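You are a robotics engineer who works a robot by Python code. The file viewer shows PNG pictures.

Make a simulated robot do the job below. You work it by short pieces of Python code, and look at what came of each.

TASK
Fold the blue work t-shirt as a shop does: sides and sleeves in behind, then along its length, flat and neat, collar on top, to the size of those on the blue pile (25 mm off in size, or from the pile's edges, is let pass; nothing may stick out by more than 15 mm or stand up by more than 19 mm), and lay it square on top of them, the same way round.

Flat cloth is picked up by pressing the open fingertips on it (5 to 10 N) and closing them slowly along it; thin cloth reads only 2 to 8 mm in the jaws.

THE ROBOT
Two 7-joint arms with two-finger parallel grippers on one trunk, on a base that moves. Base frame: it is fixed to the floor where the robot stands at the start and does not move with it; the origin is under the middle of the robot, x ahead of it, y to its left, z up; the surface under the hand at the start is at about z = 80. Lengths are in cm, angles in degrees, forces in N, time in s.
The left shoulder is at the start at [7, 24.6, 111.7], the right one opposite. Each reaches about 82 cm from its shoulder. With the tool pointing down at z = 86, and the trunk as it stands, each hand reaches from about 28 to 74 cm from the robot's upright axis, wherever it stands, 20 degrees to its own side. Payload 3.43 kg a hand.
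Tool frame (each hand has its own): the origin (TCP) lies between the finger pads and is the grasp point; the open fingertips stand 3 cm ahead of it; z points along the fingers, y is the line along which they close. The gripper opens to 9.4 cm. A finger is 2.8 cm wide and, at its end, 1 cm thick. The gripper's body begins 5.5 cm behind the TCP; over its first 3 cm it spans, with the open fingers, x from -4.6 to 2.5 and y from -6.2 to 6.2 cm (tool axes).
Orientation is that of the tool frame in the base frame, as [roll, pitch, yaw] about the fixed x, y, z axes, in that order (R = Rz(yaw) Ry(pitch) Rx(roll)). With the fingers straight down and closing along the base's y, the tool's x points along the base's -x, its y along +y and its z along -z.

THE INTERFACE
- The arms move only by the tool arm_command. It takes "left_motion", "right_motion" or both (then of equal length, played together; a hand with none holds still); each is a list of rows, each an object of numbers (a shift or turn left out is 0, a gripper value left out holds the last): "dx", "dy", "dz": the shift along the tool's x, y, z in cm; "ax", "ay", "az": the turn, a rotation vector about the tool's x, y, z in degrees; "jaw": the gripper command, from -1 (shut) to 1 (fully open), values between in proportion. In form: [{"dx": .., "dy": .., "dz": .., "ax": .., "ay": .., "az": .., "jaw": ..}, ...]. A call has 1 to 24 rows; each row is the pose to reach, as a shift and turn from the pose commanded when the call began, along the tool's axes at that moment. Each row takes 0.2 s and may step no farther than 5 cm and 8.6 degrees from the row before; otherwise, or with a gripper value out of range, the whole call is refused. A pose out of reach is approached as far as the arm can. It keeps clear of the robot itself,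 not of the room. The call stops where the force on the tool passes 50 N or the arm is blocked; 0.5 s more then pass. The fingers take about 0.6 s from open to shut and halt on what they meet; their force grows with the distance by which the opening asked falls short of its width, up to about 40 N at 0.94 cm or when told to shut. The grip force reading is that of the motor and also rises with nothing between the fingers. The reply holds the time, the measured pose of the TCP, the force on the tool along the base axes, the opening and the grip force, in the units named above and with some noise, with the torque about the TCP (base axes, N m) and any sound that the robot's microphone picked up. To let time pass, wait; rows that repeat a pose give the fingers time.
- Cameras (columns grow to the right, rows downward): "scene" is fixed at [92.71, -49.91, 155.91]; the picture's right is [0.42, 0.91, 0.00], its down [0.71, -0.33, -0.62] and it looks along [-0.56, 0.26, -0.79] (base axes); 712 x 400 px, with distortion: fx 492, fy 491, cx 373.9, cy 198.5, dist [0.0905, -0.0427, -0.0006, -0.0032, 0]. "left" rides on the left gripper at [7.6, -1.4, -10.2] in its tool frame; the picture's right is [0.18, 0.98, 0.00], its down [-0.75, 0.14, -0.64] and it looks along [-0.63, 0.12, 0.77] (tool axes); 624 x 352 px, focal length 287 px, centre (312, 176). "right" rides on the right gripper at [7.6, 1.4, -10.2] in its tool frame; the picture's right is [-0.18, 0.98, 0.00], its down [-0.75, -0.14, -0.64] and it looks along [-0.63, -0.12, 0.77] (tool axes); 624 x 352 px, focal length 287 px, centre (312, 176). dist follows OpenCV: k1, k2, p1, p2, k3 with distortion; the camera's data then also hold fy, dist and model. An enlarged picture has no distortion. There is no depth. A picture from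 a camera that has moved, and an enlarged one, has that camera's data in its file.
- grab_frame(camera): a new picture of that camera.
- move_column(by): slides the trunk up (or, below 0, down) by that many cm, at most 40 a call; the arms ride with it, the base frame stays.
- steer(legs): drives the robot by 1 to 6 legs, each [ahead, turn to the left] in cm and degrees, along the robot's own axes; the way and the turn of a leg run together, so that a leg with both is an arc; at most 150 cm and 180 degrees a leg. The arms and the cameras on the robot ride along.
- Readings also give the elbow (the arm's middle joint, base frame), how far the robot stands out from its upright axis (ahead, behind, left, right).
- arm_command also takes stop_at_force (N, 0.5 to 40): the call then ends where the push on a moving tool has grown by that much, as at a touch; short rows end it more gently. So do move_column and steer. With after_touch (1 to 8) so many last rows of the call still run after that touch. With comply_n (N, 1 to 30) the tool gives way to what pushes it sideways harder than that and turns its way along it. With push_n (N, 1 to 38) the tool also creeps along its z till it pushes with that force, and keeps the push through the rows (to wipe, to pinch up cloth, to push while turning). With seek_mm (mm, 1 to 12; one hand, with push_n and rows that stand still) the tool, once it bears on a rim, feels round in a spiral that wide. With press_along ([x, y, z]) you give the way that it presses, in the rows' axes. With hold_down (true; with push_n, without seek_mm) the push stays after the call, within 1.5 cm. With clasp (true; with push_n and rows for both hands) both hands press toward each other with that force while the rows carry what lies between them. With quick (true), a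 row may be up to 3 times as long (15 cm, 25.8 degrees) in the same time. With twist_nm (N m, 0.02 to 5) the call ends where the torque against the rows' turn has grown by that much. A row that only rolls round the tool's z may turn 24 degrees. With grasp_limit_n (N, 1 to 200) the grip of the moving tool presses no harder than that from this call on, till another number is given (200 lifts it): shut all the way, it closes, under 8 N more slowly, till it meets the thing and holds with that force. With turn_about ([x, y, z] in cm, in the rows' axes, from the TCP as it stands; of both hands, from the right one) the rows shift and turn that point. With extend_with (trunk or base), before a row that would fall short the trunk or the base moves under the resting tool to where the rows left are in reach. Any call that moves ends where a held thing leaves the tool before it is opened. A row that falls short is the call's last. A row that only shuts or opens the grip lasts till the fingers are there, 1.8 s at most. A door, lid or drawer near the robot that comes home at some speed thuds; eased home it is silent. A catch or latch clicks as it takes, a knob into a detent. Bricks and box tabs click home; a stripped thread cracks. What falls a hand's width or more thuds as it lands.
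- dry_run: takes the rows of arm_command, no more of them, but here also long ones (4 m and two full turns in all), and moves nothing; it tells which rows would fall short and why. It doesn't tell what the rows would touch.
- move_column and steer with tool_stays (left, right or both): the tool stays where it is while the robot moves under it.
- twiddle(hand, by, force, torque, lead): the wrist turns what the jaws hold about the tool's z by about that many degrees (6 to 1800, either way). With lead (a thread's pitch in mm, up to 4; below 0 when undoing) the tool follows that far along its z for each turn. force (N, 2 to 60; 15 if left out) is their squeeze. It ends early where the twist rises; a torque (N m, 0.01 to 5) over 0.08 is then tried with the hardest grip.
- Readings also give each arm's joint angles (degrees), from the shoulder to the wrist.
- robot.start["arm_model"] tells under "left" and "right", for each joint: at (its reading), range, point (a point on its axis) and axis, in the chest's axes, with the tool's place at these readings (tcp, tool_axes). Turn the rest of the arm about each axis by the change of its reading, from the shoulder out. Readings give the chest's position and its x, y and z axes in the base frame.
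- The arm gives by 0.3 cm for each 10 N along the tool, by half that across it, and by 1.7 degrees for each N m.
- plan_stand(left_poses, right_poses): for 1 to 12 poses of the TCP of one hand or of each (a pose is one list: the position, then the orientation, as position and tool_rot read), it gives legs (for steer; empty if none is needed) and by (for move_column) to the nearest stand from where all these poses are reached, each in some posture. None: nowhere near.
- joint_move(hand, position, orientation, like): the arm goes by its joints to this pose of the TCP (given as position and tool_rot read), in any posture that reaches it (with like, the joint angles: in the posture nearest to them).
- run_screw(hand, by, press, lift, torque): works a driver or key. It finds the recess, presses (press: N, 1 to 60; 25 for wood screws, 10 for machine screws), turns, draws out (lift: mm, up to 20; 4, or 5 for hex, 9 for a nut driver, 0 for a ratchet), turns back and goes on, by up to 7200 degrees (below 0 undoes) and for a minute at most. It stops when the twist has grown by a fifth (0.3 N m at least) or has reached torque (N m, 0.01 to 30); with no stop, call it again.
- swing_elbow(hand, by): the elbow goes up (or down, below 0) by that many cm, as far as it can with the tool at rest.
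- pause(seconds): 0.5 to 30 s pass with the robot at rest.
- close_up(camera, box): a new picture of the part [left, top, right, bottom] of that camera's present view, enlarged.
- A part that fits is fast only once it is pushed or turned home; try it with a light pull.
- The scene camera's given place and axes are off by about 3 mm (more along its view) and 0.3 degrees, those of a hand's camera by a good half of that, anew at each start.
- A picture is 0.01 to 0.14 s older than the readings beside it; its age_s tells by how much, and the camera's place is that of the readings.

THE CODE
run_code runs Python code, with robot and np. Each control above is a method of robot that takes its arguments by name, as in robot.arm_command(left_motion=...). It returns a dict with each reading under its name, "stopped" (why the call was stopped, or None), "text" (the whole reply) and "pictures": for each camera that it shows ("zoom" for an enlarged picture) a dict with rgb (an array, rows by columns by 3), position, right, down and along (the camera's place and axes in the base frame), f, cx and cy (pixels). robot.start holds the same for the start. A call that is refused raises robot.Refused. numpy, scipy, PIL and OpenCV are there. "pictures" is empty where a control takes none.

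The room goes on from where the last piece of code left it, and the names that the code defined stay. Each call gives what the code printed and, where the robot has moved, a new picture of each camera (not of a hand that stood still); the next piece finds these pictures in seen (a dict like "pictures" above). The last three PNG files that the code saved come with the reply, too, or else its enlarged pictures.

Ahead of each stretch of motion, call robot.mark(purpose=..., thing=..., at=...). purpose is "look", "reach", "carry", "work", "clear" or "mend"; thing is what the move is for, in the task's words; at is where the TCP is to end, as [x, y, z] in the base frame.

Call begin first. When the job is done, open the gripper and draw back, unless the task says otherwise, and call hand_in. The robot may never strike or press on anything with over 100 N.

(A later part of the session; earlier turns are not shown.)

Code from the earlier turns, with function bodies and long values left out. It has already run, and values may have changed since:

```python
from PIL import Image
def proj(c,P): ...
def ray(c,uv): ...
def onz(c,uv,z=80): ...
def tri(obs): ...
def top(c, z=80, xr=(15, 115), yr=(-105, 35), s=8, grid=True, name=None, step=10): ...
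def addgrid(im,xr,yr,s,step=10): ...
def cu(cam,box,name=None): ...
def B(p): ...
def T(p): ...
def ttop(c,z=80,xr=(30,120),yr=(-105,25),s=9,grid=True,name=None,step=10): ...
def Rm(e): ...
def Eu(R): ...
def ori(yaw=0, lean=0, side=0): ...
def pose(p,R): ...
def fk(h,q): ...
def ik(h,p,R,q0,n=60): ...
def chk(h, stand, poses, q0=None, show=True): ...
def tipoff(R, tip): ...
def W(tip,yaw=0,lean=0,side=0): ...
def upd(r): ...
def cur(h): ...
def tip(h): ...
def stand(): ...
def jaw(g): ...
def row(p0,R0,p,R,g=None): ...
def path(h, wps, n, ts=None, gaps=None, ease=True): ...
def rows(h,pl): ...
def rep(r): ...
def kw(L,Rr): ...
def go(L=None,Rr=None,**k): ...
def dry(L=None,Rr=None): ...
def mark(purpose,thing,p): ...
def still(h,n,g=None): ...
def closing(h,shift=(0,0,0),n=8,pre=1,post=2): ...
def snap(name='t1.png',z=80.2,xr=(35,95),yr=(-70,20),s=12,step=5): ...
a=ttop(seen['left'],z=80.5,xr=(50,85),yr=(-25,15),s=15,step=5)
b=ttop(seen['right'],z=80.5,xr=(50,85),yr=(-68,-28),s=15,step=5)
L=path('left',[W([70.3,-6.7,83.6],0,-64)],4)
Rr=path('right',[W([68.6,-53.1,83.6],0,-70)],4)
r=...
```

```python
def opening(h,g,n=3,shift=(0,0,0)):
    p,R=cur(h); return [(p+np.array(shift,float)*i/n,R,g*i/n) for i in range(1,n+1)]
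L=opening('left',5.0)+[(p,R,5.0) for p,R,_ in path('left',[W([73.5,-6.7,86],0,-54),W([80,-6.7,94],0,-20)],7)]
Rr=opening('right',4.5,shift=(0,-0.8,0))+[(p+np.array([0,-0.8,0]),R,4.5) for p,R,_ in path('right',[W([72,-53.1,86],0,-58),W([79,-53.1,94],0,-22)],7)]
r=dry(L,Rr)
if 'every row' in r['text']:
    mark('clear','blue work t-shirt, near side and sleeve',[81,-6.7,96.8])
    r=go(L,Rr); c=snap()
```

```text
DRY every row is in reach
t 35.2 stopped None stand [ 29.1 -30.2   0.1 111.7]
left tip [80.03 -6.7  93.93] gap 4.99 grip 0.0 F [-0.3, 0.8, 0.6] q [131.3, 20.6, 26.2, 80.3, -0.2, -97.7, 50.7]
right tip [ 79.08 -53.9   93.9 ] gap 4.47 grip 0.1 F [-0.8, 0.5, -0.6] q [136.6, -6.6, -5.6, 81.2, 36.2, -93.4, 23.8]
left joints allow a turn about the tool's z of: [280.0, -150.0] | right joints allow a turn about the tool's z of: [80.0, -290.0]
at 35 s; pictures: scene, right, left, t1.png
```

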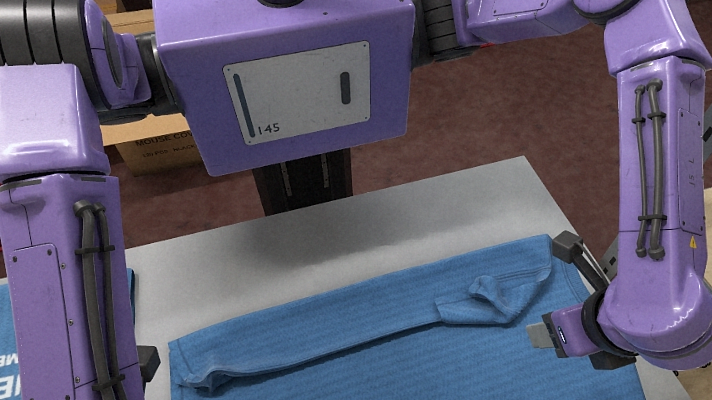

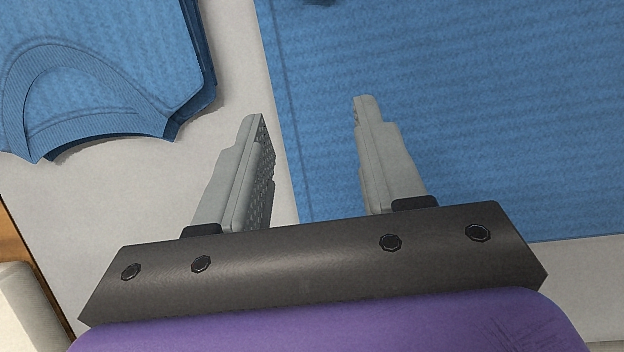

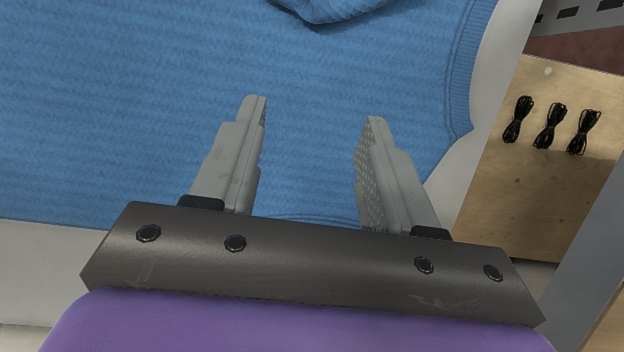

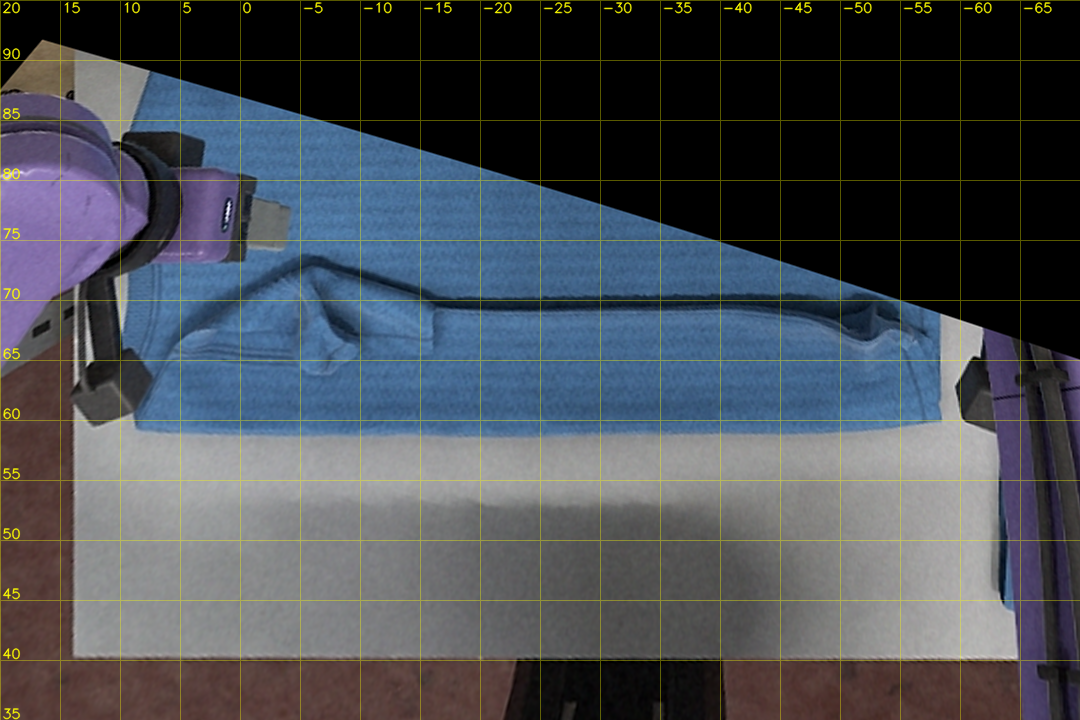

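```python
c=cu('scene',[425,230,565,340],'z1')
c=cu('scene',[155,325,275,400],'z2')
c=cu('left',[230,0,450,70],'z3')
```

```text
at 35 s; pictures: z1.png, z2.png, z3.png
```

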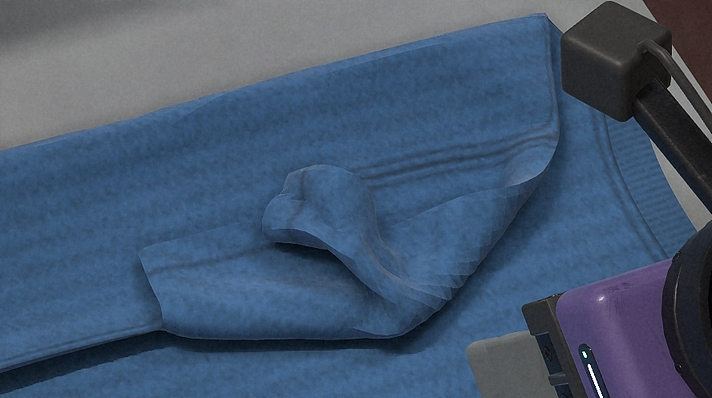

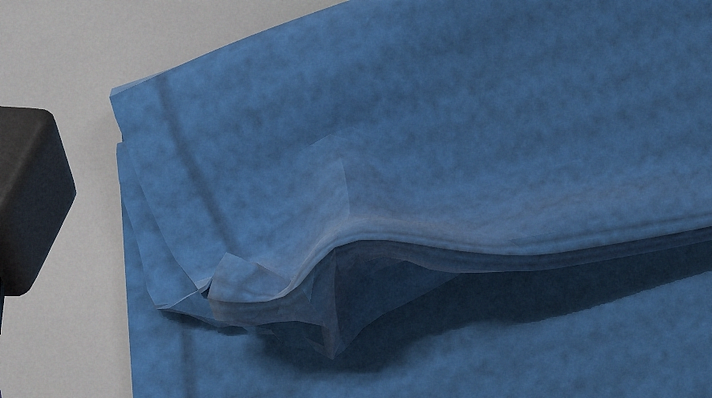

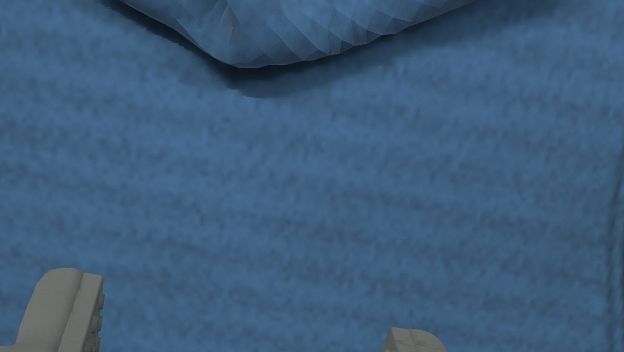

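```python
ZS=robot.close_up(camera='scene',box=[425,230,565,340])['pictures']['zoom']
ZH=robot.close_up(camera='scene',box=[155,325,275,400])['pictures']['zoom']
L=path('left',[W([68,-7,90],0,-8),W([62.5,-7.3,86.5],0,0)],6,gaps=[5,5])
Rr=path('right',[W([72,-52.5,89],0,-8),W([68,-51.5,85],0,0)],6,gaps=[6.5,7.3])
r=dry(L,Rr)
if 'every row' in r['text']:
    mark('mend','blue work t-shirt, near sleeve and hem corner',[62.5,-7.3,89.5])
    r=go(L,Rr)
```

```text
DRY every row is in reach
t 37.1 stopped None stand [ 29.  -30.1   0.1 111.6]
left tip [62.5  -7.29 86.55] gap 4.99 grip 0.0 F [0.2, 0.1, 0.4] q [158.8, 30.8, 11.0, 140.9, -49.1, -44.2, 65.6]
right tip [ 67.95 -51.42  85.08] gap 7.36 grip 0.0 F [0.6, -0.6, 0.2] q [154.4, -10.8, 2.6, 129.2, 27.6, -30.1, -3.5]
left joints allow a turn about the tool's z of: [260.0, -190.0] | right joints allow a turn about the tool's z of: [30.0, -260.0]
at 37 s; pictures: scene, right, left, 071_zoom.png, 072_zoom.png
```

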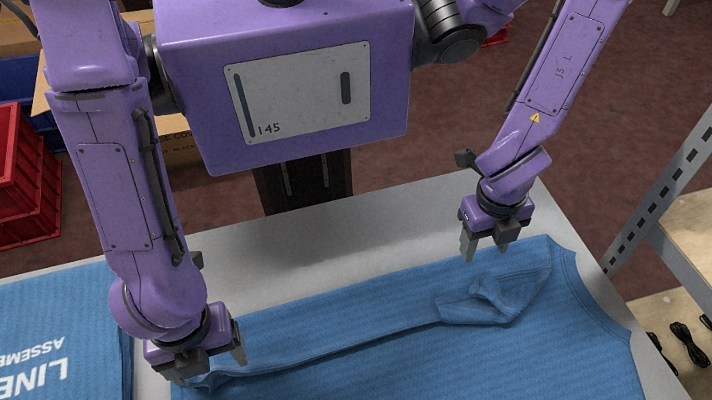

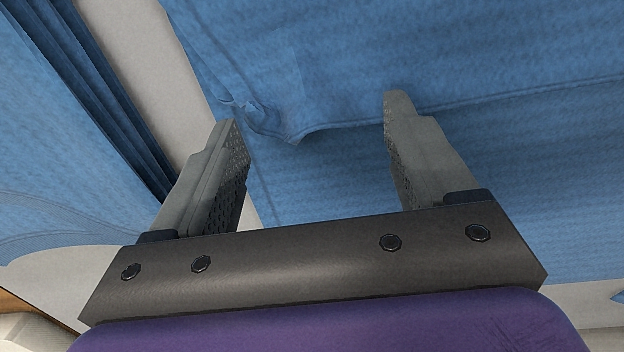

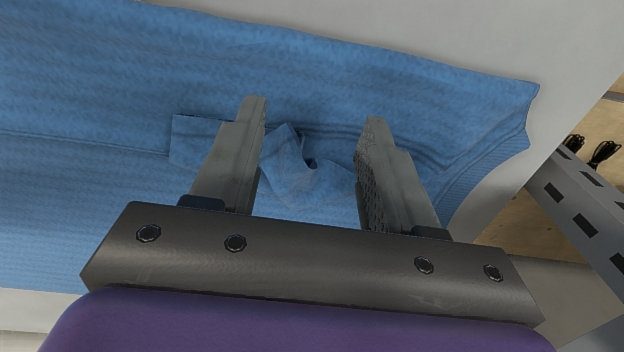

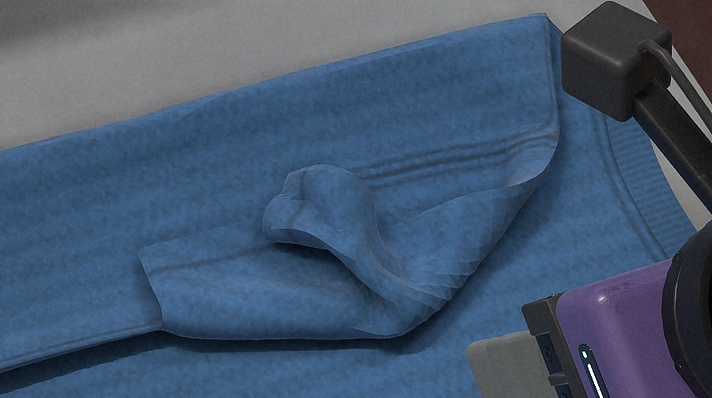

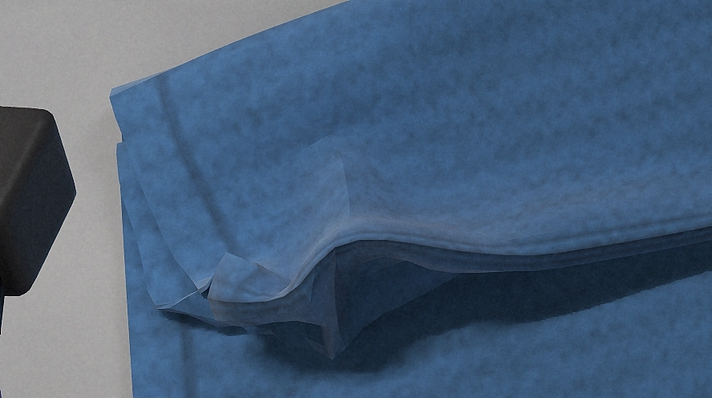

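```python
zl=cu('left',[220,100,400,215],'z1')
zr=cu('right',[190,60,370,170],'z2')
a=ttop(zl,z=82,xr=(60,76),yr=(-16,2),s=30,step=2); b=ttop(ZS,z=82,xr=(60,76),yr=(-16,2),s=30,step=2)
a2=ttop(zr,z=81.3,xr=(62,74),yr=(-61,-43),s=30,step=2); b2=ttop(ZH,z=81.3,xr=(62,74),yr=(-61,-43),s=30,step=2)
Image.fromarray(np.vstack([np.hstack([a,b]),np.hstack([a2,b2])])).save('t1.png')
```

```text
at 37 s; pictures: z1.png, z2.png, t1.png
```

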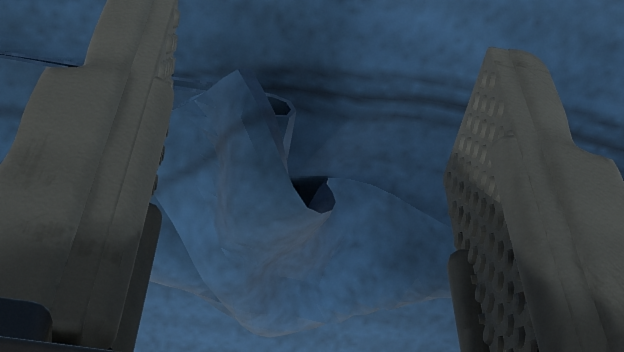

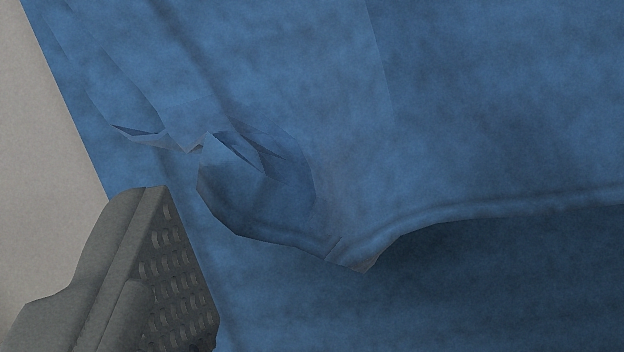

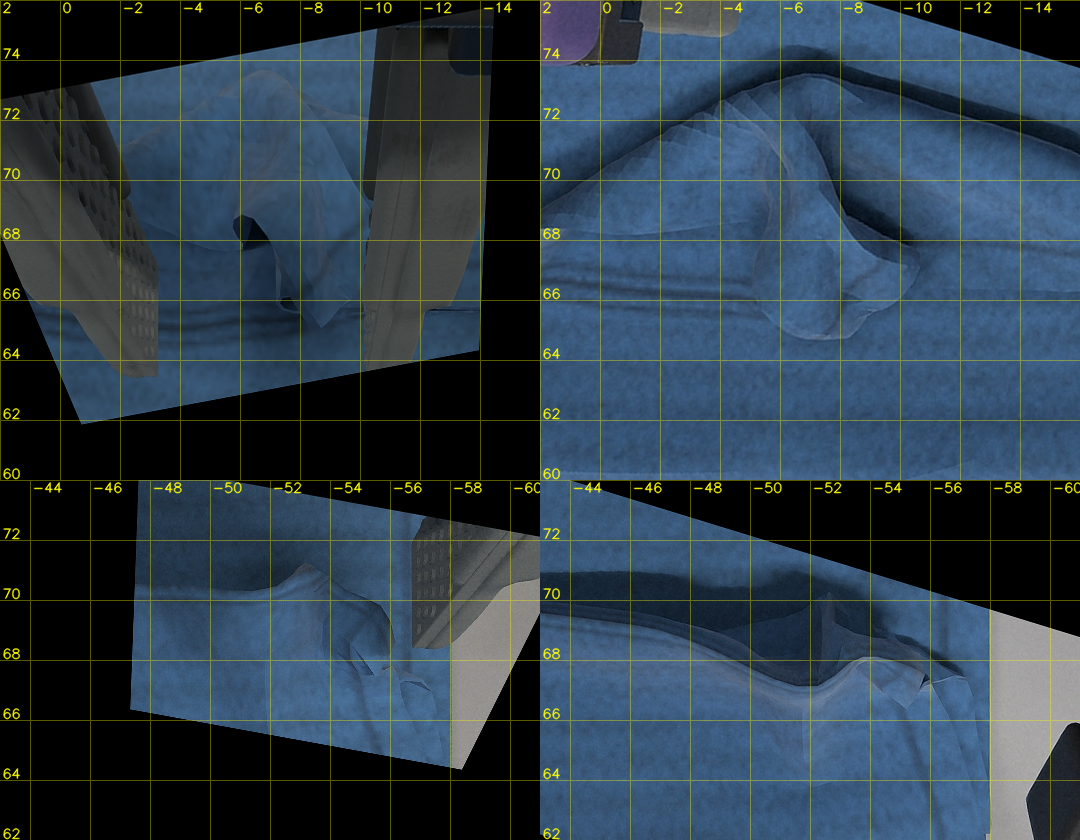

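```python
print([T(tri([(zl,a),(ZS,b)])[0]) for a,b in [((238,69),(301,171)),((238,69),(287,177)),((192,98),(266,207)),((296,110),(330,165))]])
L=path('left',[W([65.2,-8.3,83.5],0,8),W([65.8,-8.3,81.6],0,10)],5,gaps=[5,5])
L+=[(L[-1][0],L[-1][1],g) for g in (3.8,2.6,1.4,0,0)]
Rr=path('right',[W([67.4,-51.8,83],0,0),W([67.4,-51.8,81.3],0,0)],10,gaps=[7.3,7.3])
r=dry(L,Rr)
```

```text
[array([64.97, -8.29, 82.53]), array([65.  , -8.59, 82.2 ]), array([66.06, -9.78, 81.85]), array([65.38, -6.99, 83.07])]
DRY every row is in reach
at 37 s; pictures: scene
```

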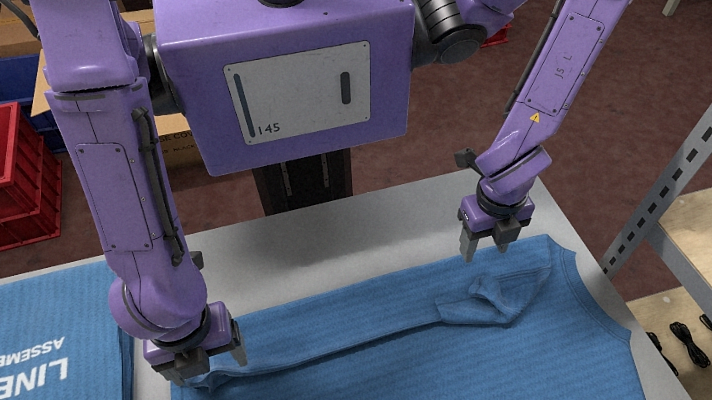

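```python
mark('mend','blue work t-shirt, near sleeve and hem corner',[65.3,-8.3,84.6])
r=go(L,Rr)
p,R=cur('right')
Rr=[(p,R,None)]*5+[(p+np.array([0,-1.3,0])*i/5,R,7.3+2.1*i/5) for i in range(1,6)]
mark('mend','blue work t-shirt, hem corner',[67.4,-53.1,83.6])
r=go(None,Rr,push_n=5)
c=cu('scene',[135,305,275,400],'z2')
```

```text
t 39.5 stopped None stand [ 29.  -30.2   0.1 111.6]
left tip [65.8  -8.32 81.58] gap 0.31 grip 40.0 F [-0.3, -0.7, 0.5] q [149.5, 9.0, 8.0, 139.5, -83.0, -13.8, 90.2]
right tip [ 67.43 -51.85  81.28] gap 7.25 grip 0.0 F [0.3, -0.3, -0.1] q [147.2, -8.8, 2.2, 129.0, 26.2, -21.6, -7.4]
left joints allow a turn about the tool's z of: [260.0, -240.0] | right joints allow a turn about the tool's z of: [40.0, -250.0]
t 42.2 stopped None stand [ 29.  -30.1   0.1 111.6]
left tip [65.79 -8.28 81.58] gap 0.31 grip 40.0 F [-0.2, -0.7, 0.4] q [149.5, 9.0, 8.0, 139.5, -83.0, -13.8, 90.2]
right tip [ 67.44 -53.07  80.54] gap 9.36 grip 0.0 F [0.5, 1.1, 2.1] q [145.4, -6.8, 0.4, 128.7, 24.9, -19.9, -9.5]
right joints allow a turn about the tool's z of: [60.0, -250.0]
at 42 s; pictures: scene, right, left, z2.png
```

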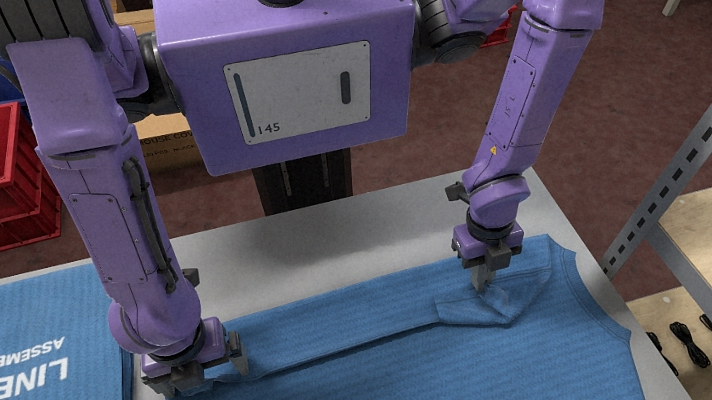

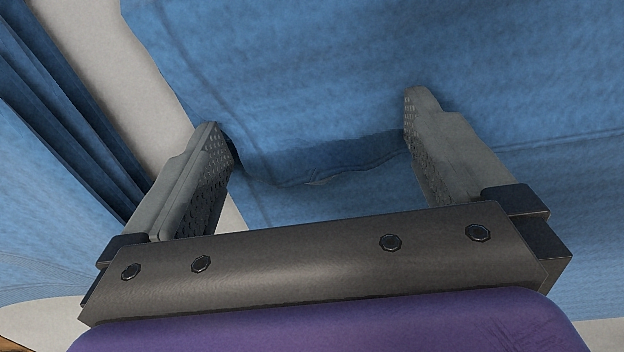

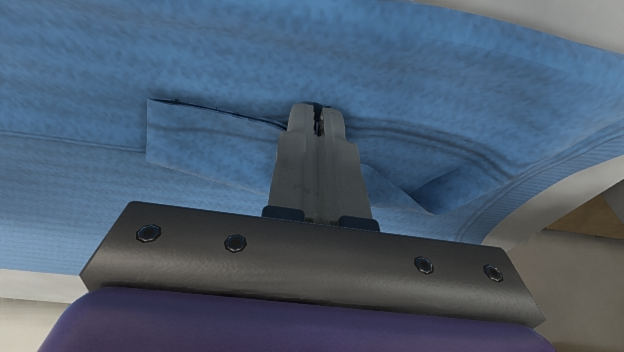

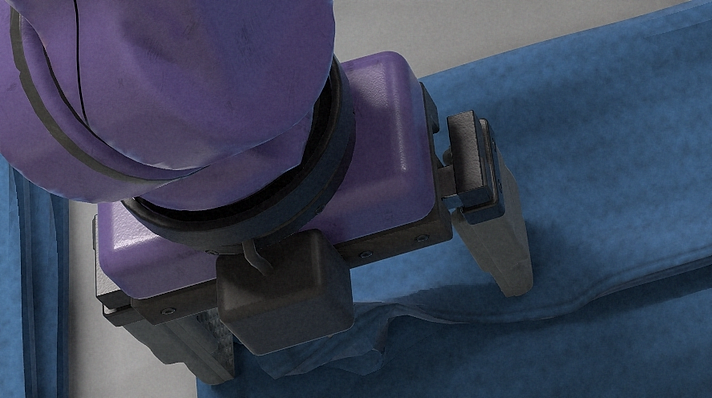

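```python
L=path('left',[W([66.5,-7.8,85.5],0,2),W([70.5,-6.8,88.3],0,-14),W([75.5,-5.6,86.5],0,-32),W([78.3,-4.8,82.6],0,-46)],10,ts=[1,2,3,4])
r=dry(L,None)
if 'every row' in r['text']:
    mark('mend','blue work t-shirt, near sleeve',[80.5,-4.8,84.7])
    r=go(L,None); c=snap()
```

```text
DRY every row is in reach
t 44.7 stopped None stand [ 29.  -30.1   0.1 111.6]
left tip [78.25 -4.92 82.66] gap 0.34 grip 40.0 F [-0.6, 0.9, 1.9] q [99.1, 11.5, 25.0, 46.2, 23.4, -130.1, 56.4]
right tip [ 67.42 -53.1   80.55] gap 9.36 grip 0.0 F [1.2, 0.9, 2.1] q [145.6, -6.8, 0.4, 128.8, 24.9, -20.0, -9.5]
left joints allow a turn about the tool's z of: [270.0, -130.0]
at 45 s; pictures: scene, left, t1.png
```

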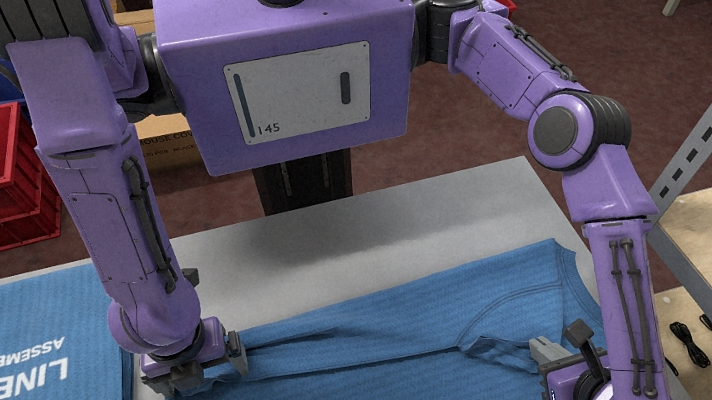

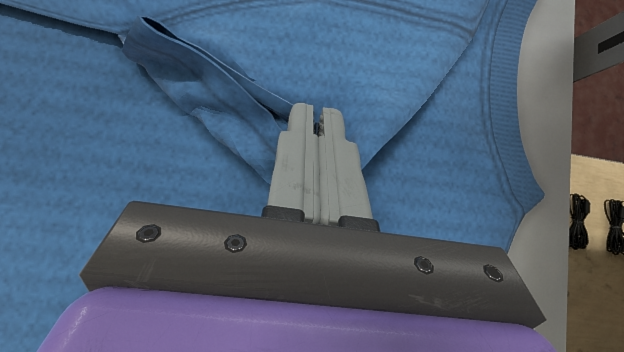

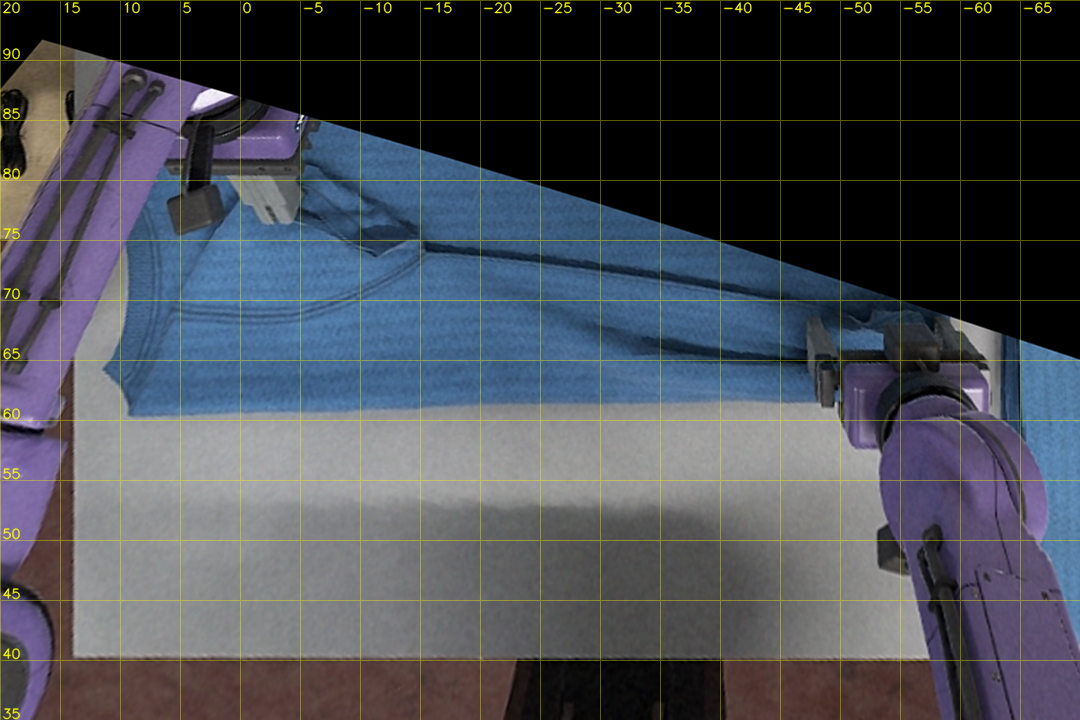

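```python
zl=cu('left',[100,0,440,210],'z1')
c=cu('scene',[430,280,590,390],'z2')
c=robot.grab_frame(camera='right')['pictures']['right']; Image.fromarray(c['rgb']).save('z3.png')
```

```text
at 45 s; pictures: z1.png, z2.png, z3.png
```

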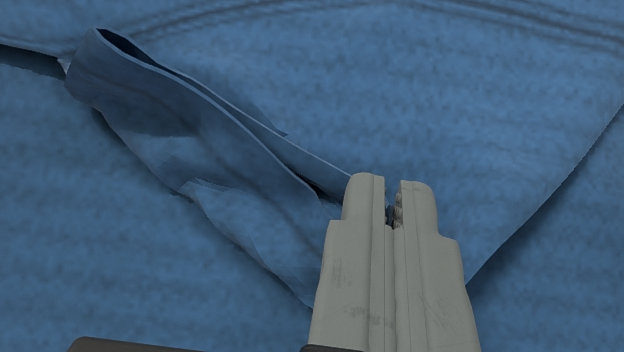

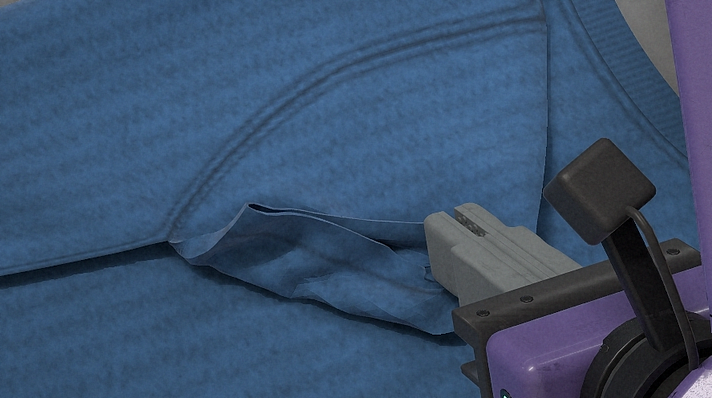

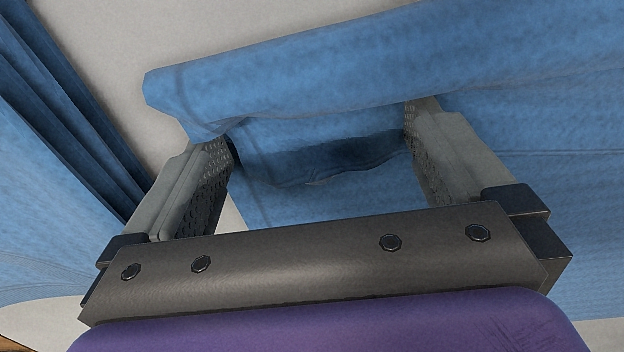

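```python
L=path('left',[W([74,-4.9,90.5],0,-42),W([65.5,-4.9,96.5],0,-34),W([55,-4.9,97],0,-27)],10,ts=[1,2,3])
r=dry(L,None)
if 'every row' in r['text']:
    mark('mend','blue work t-shirt, near side',[56.4,-4.9,99.7])
    r=go(L,None); c=snap()
```

```text
DRY every row is in reach
t 47.4 stopped None stand [ 29.  -30.1   0.1 111.7]
left tip [55.1  -4.86 96.89] gap 0.34 grip 39.8 F [0.7, -1.2, -0.8] q [169.6, 47.7, 14.3, 135.5, -8.8, -97.9, 70.4]
right tip [ 67.4  -53.05  80.54] gap 9.39 grip 0.4 F [-0.4, 3.2, 4.1] q [145.4, -6.6, 0.4, 128.7, 24.8, -19.9, -9.7]
left joints allow a turn about the tool's z of: [290.0, -100.0]
at 48 s; pictures: scene, left, t1.png
```

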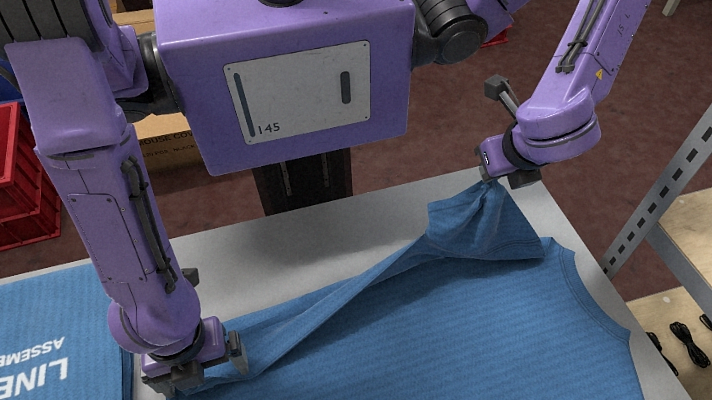

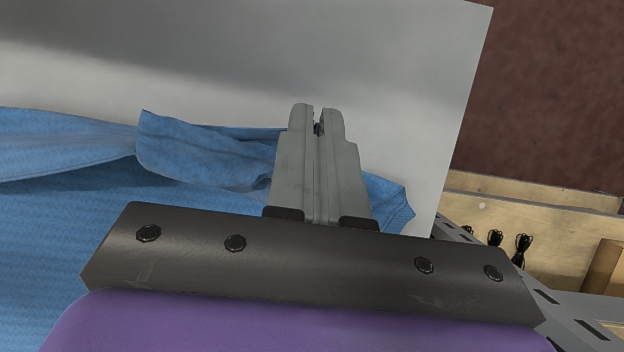

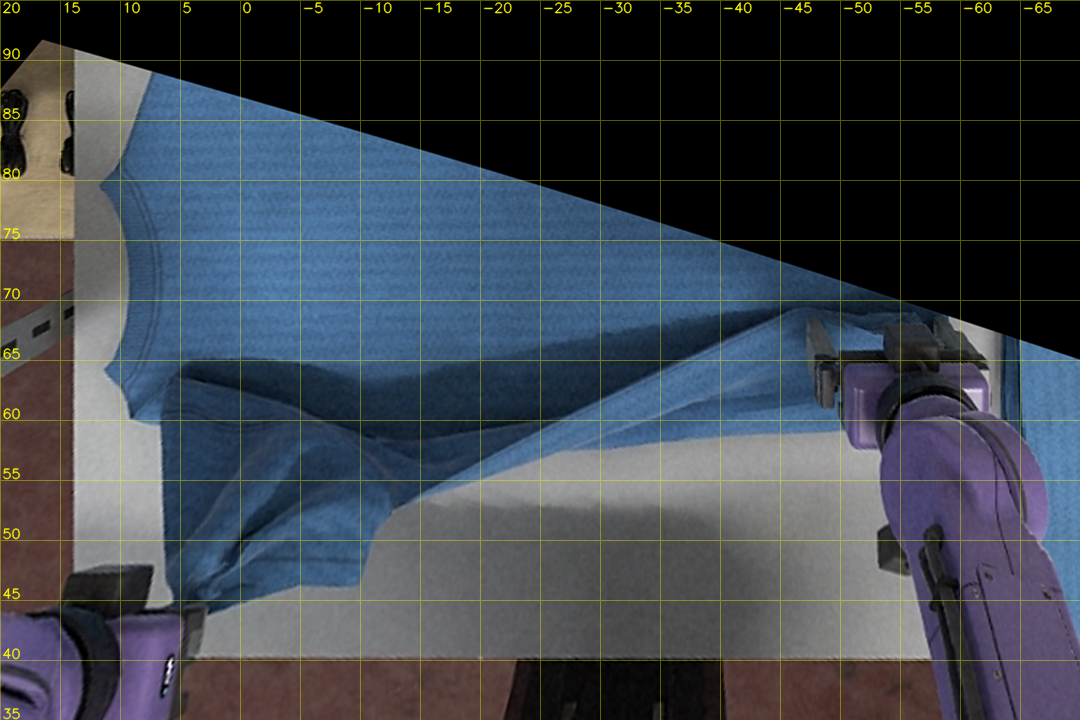

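```python
L=path('left',[W([53,-3.8,99.8],0,-30),W([58.5,-3.8,100],0,-34),W([66,-4.2,96],0,-43),W([71.5,-4.5,89],0,-52),W([73.6,-4.6,83.2],0,-58)],14,ts=[1,1.8,3,4.2,5.2])
r=dry(L,None)
if 'every row' in r['text']:
    mark('mend','blue work t-shirt, near side',[76.1,-4.6,84.8])
    r=go(L,None); c=snap()
```

```text
DRY every row is in reach
t 51.7 stopped None stand [ 29.  -30.1   0.1 111.6]
left tip [73.43 -4.63 83.19] gap 0.31 grip 40.1 F [0.4, 2.7, 2.0] q [97.0, 16.1, 31.0, 52.1, 29.3, -144.0, 70.6]
right tip [ 67.41 -53.09  80.53] gap 9.39 grip 0.3 F [-0.1, 0.5, 2.0] q [145.4, -6.6, 0.3, 128.7, 24.8, -19.8, -9.7]
left joints allow a turn about the tool's z of: [270.0, -130.0]
at 52 s; pictures: scene, left, t1.png
```

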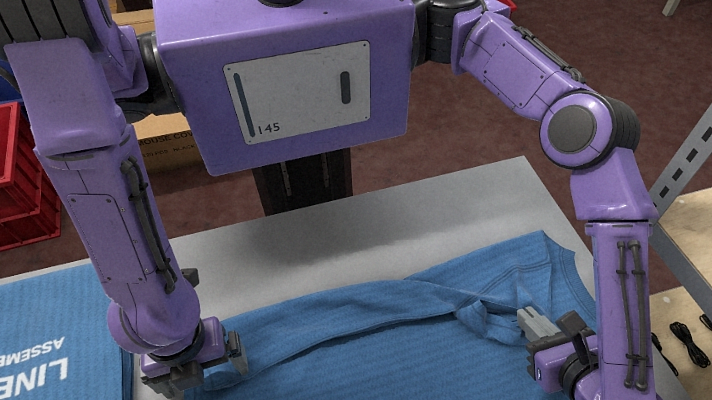

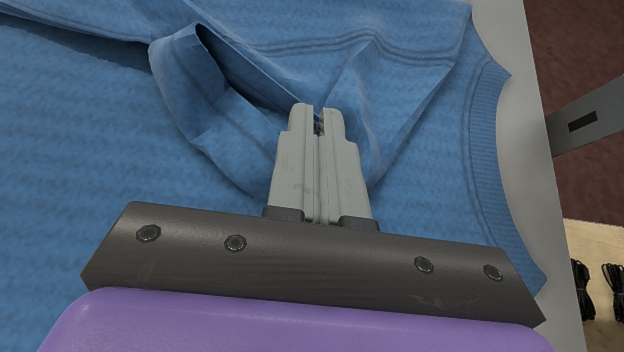

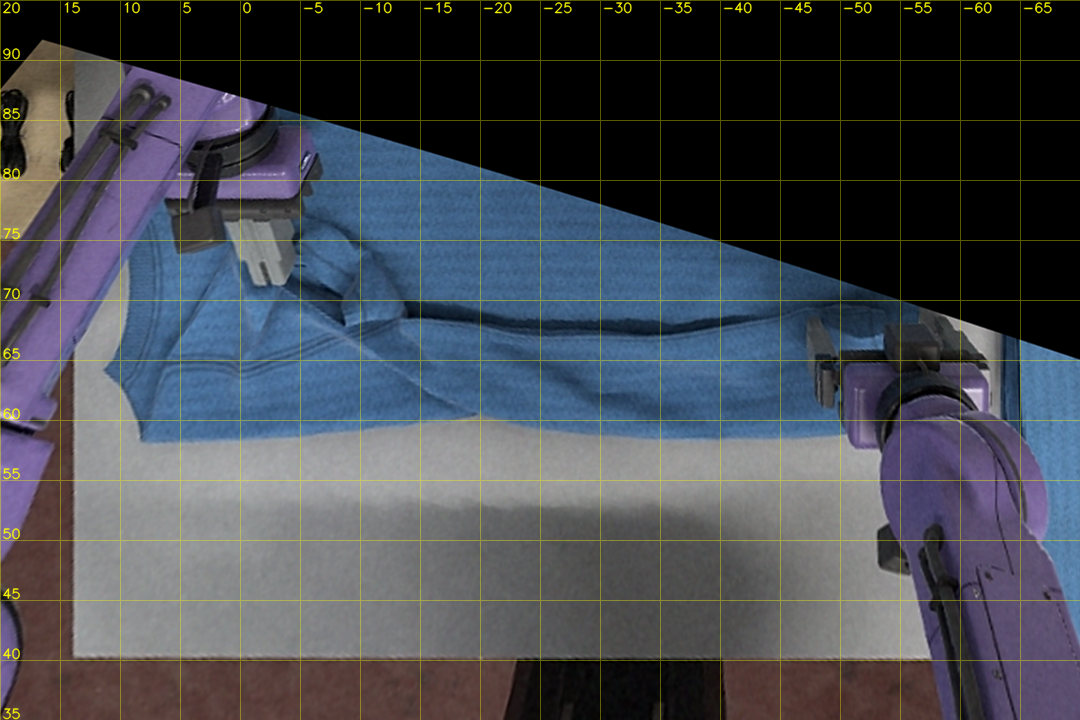

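```python
c=cu('scene',[340,230,580,365],'z1')
c=cu('scene',[150,270,390,400],'z2')
c=robot.grab_frame(camera='right')['pictures']['right']; Image.fromarray(c['rgb']).save('z3.png')
```

```text
at 52 s; pictures: z1.png, z2.png, z3.png
```

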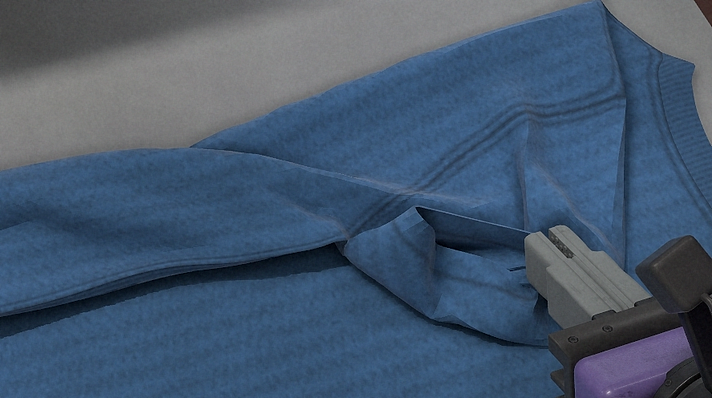

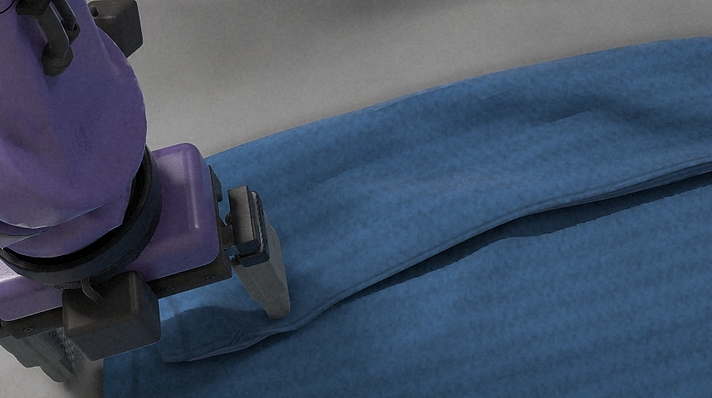

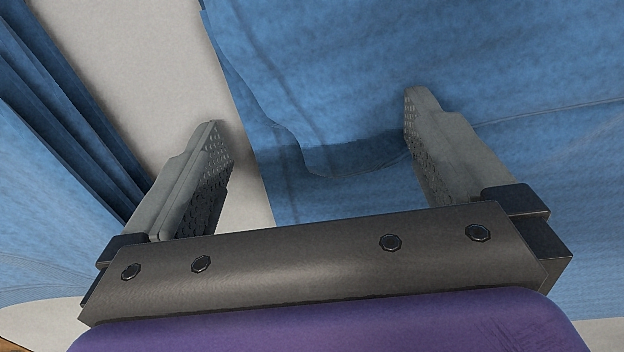

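```python
cr=robot.grab_frame(camera='right')['pictures']['right']; cl=seen['left']
a=ttop(cl,z=80.8,xr=(55,90),yr=(-25,15),s=15,step=5)
b=ttop(cr,z=80.5,xr=(55,90),yr=(-68,-28),s=15,step=5)
Image.fromarray(np.hstack([a,b])).save('t1.png')
```

```text
at 52 s; pictures: t1.png
```

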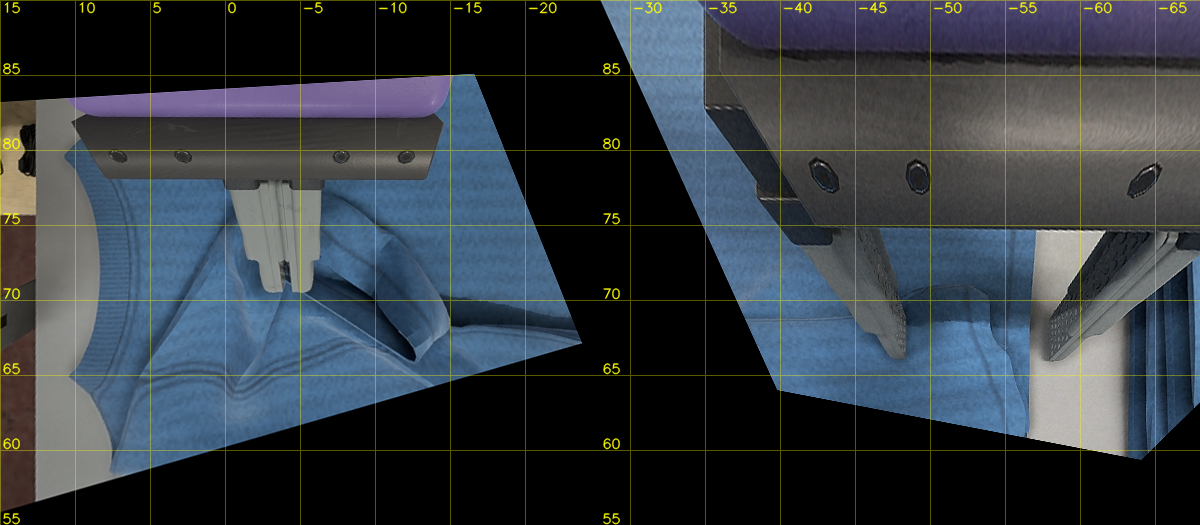

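```python
p,R=cur('right')
Rr=[(p,R,None)]*2+[(p+np.array([0.3,-1.8,0])*i/6,R,9.4-3.6*i/6) for i in range(1,7)]
mark('mend','blue work t-shirt, near side',[67.7,-54.9,83.5])
r=go(None,Rr,push_n=3); c=snap()
```

```text
t 53.8 stopped None stand [ 29.  -30.1   0.1 111.6]
left tip [73.43 -4.6  83.19] gap 0.34 grip 39.6 F [-0.2, 1.9, 1.7] q [97.0, 16.1, 31.0, 52.1, 29.3, -143.9, 70.6]
right tip [ 67.76 -54.74  80.51] gap 5.82 grip 1.3 F [0.6, 1.8, 2.5] q [144.8, -4.6, -2.1, 127.9, 23.5, -20.4, -11.2]
right joints allow a turn about the tool's z of: [70.0, -250.0]
at 54 s; pictures: scene, right, t1.png
```

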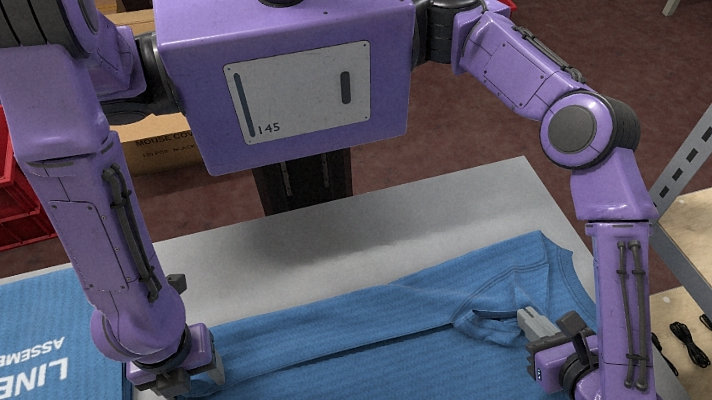

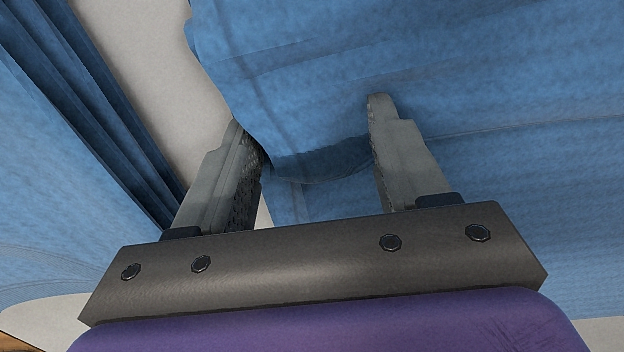

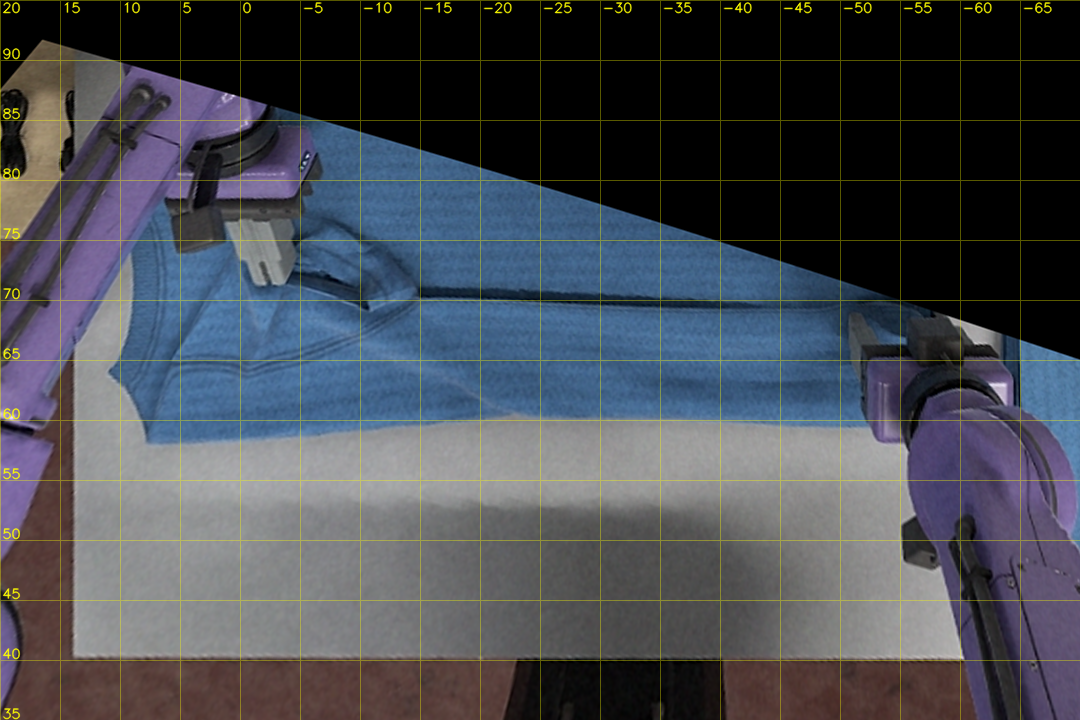

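```python
L=opening('left',1.8,n=2,shift=(0,-0.8,0))+[(p+np.array([0,-0.8,0]),R,1.8) for p,R,_ in path('left',[W([77,-5,82.6],0,-50),W([81,-5,82.6],0,-40),W([84,-5,91],0,-15)],9,ts=[1,2,3.4])]
p,R=cur('right')
Rr=[(p+np.array([0,0,0.8]),R,None),(p+np.array([0,0,2.2]),R,None)]+[(q+np.array([0,0,2.2]),Q,g) for q,Q,g in path('right',[W([71,-54.7,85],0,0),W([84,-54.5,89],0,0)],9,gaps=[5,4])]
r=dry(L,Rr)
if 'every row' in r['text']:
    mark('clear','blue work t-shirt, near sleeve',[84.8,-5.8,93.9])
    r=go(L,Rr); c=snap()
    c=cu('scene',[400,230,640,380],'z1')
```

```text
DRY every row is in reach
t 56.8 stopped None stand [ 29.  -30.1   0.1 111.6]
left tip [84.01 -5.88 91.  ] gap 1.82 grip 0.0 F [0.2, 1.0, -0.2] q [121.3, 25.6, 36.8, 73.3, -13.1, -96.6, 52.4]
right tip [ 83.97 -54.66  91.11] gap 3.98 grip 0.0 F [-0.4, -0.2, 0.1] q [141.1, -7.2, -6.1, 91.6, 27.7, -59.0, 8.3]
left joints allow a turn about the tool's z of: [280.0, -160.0] | right joints allow a turn about the tool's z of: [50.0, -240.0]
at 57 s; pictures: scene, right, left, t1.png, z1.png
```

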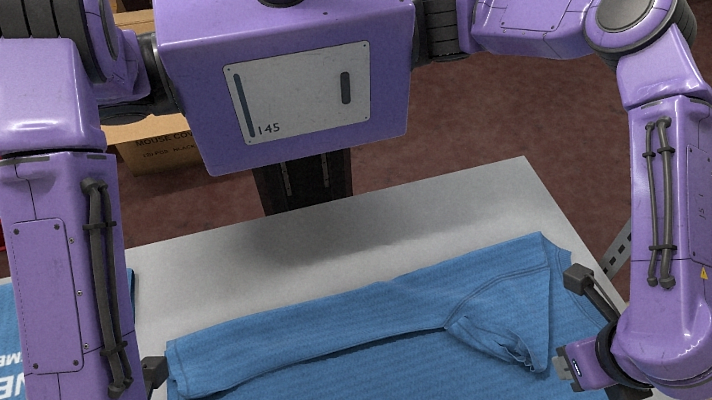

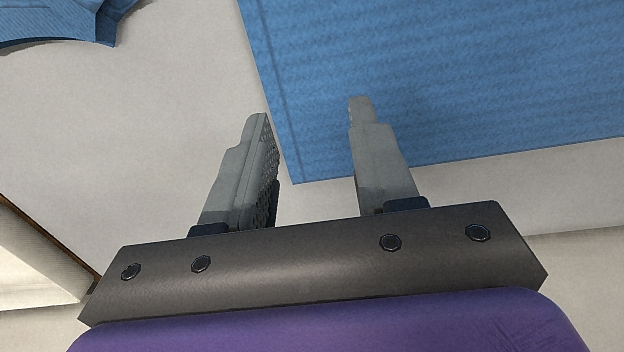

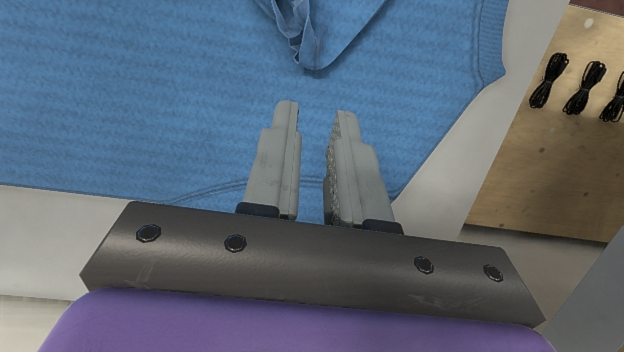

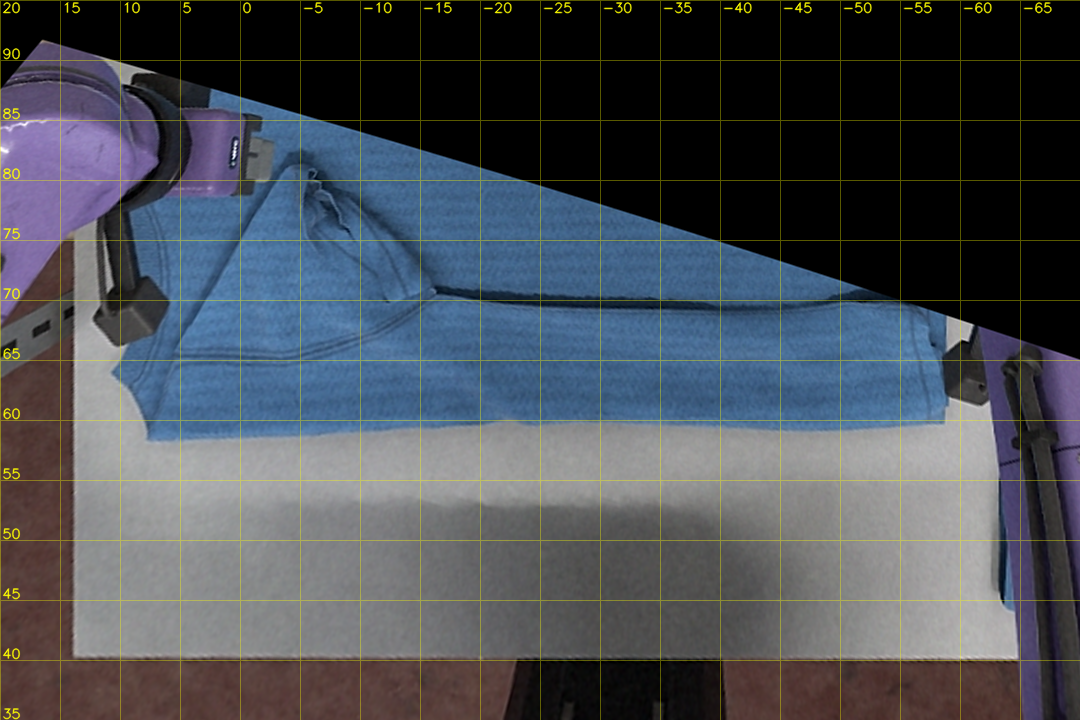

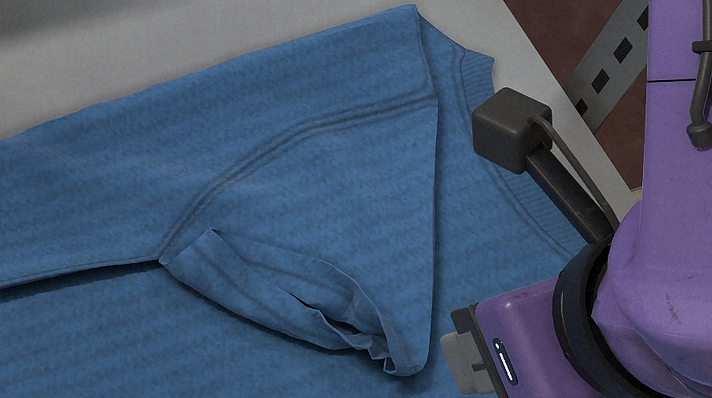

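```python
mark('reach','blue work t-shirt, far sleeve and hem corner',[93.3,-5.9,93.9])
r=upd(robot.steer(legs=[[8.5,0]])); rep(r)
P=r['pictures']
cl=robot.grab_frame(camera='left')['pictures']['left']; cr=robot.grab_frame(camera='right')['pictures']['right']
a=ttop(cl,z=80.3,xr=(75,120),yr=(-28,16),s=14,step=5)
b=ttop(cr,z=80.3,xr=(75,120),yr=(-70,-26),s=14,step=5)
Image.fromarray(np.hstack([a,b])).save('t1.png')
```

```text
t 58.8 stopped None stand [ 37.8 -30.1   0.3 111.6]
left tip [92.76 -5.67 90.94] gap 1.82 grip 0.0 F [-0.2, 0.9, 0.6] q [121.2, 25.5, 36.8, 72.9, -12.9, -96.9, 52.4]
right tip [ 92.8  -54.44  91.05] gap 3.98 grip 0.0 F [0.1, -0.1, 0.2] q [141.1, -7.3, -6.0, 91.7, 27.7, -58.8, 8.3]
at 59 s; pictures: scene, right, left, t1.png
```

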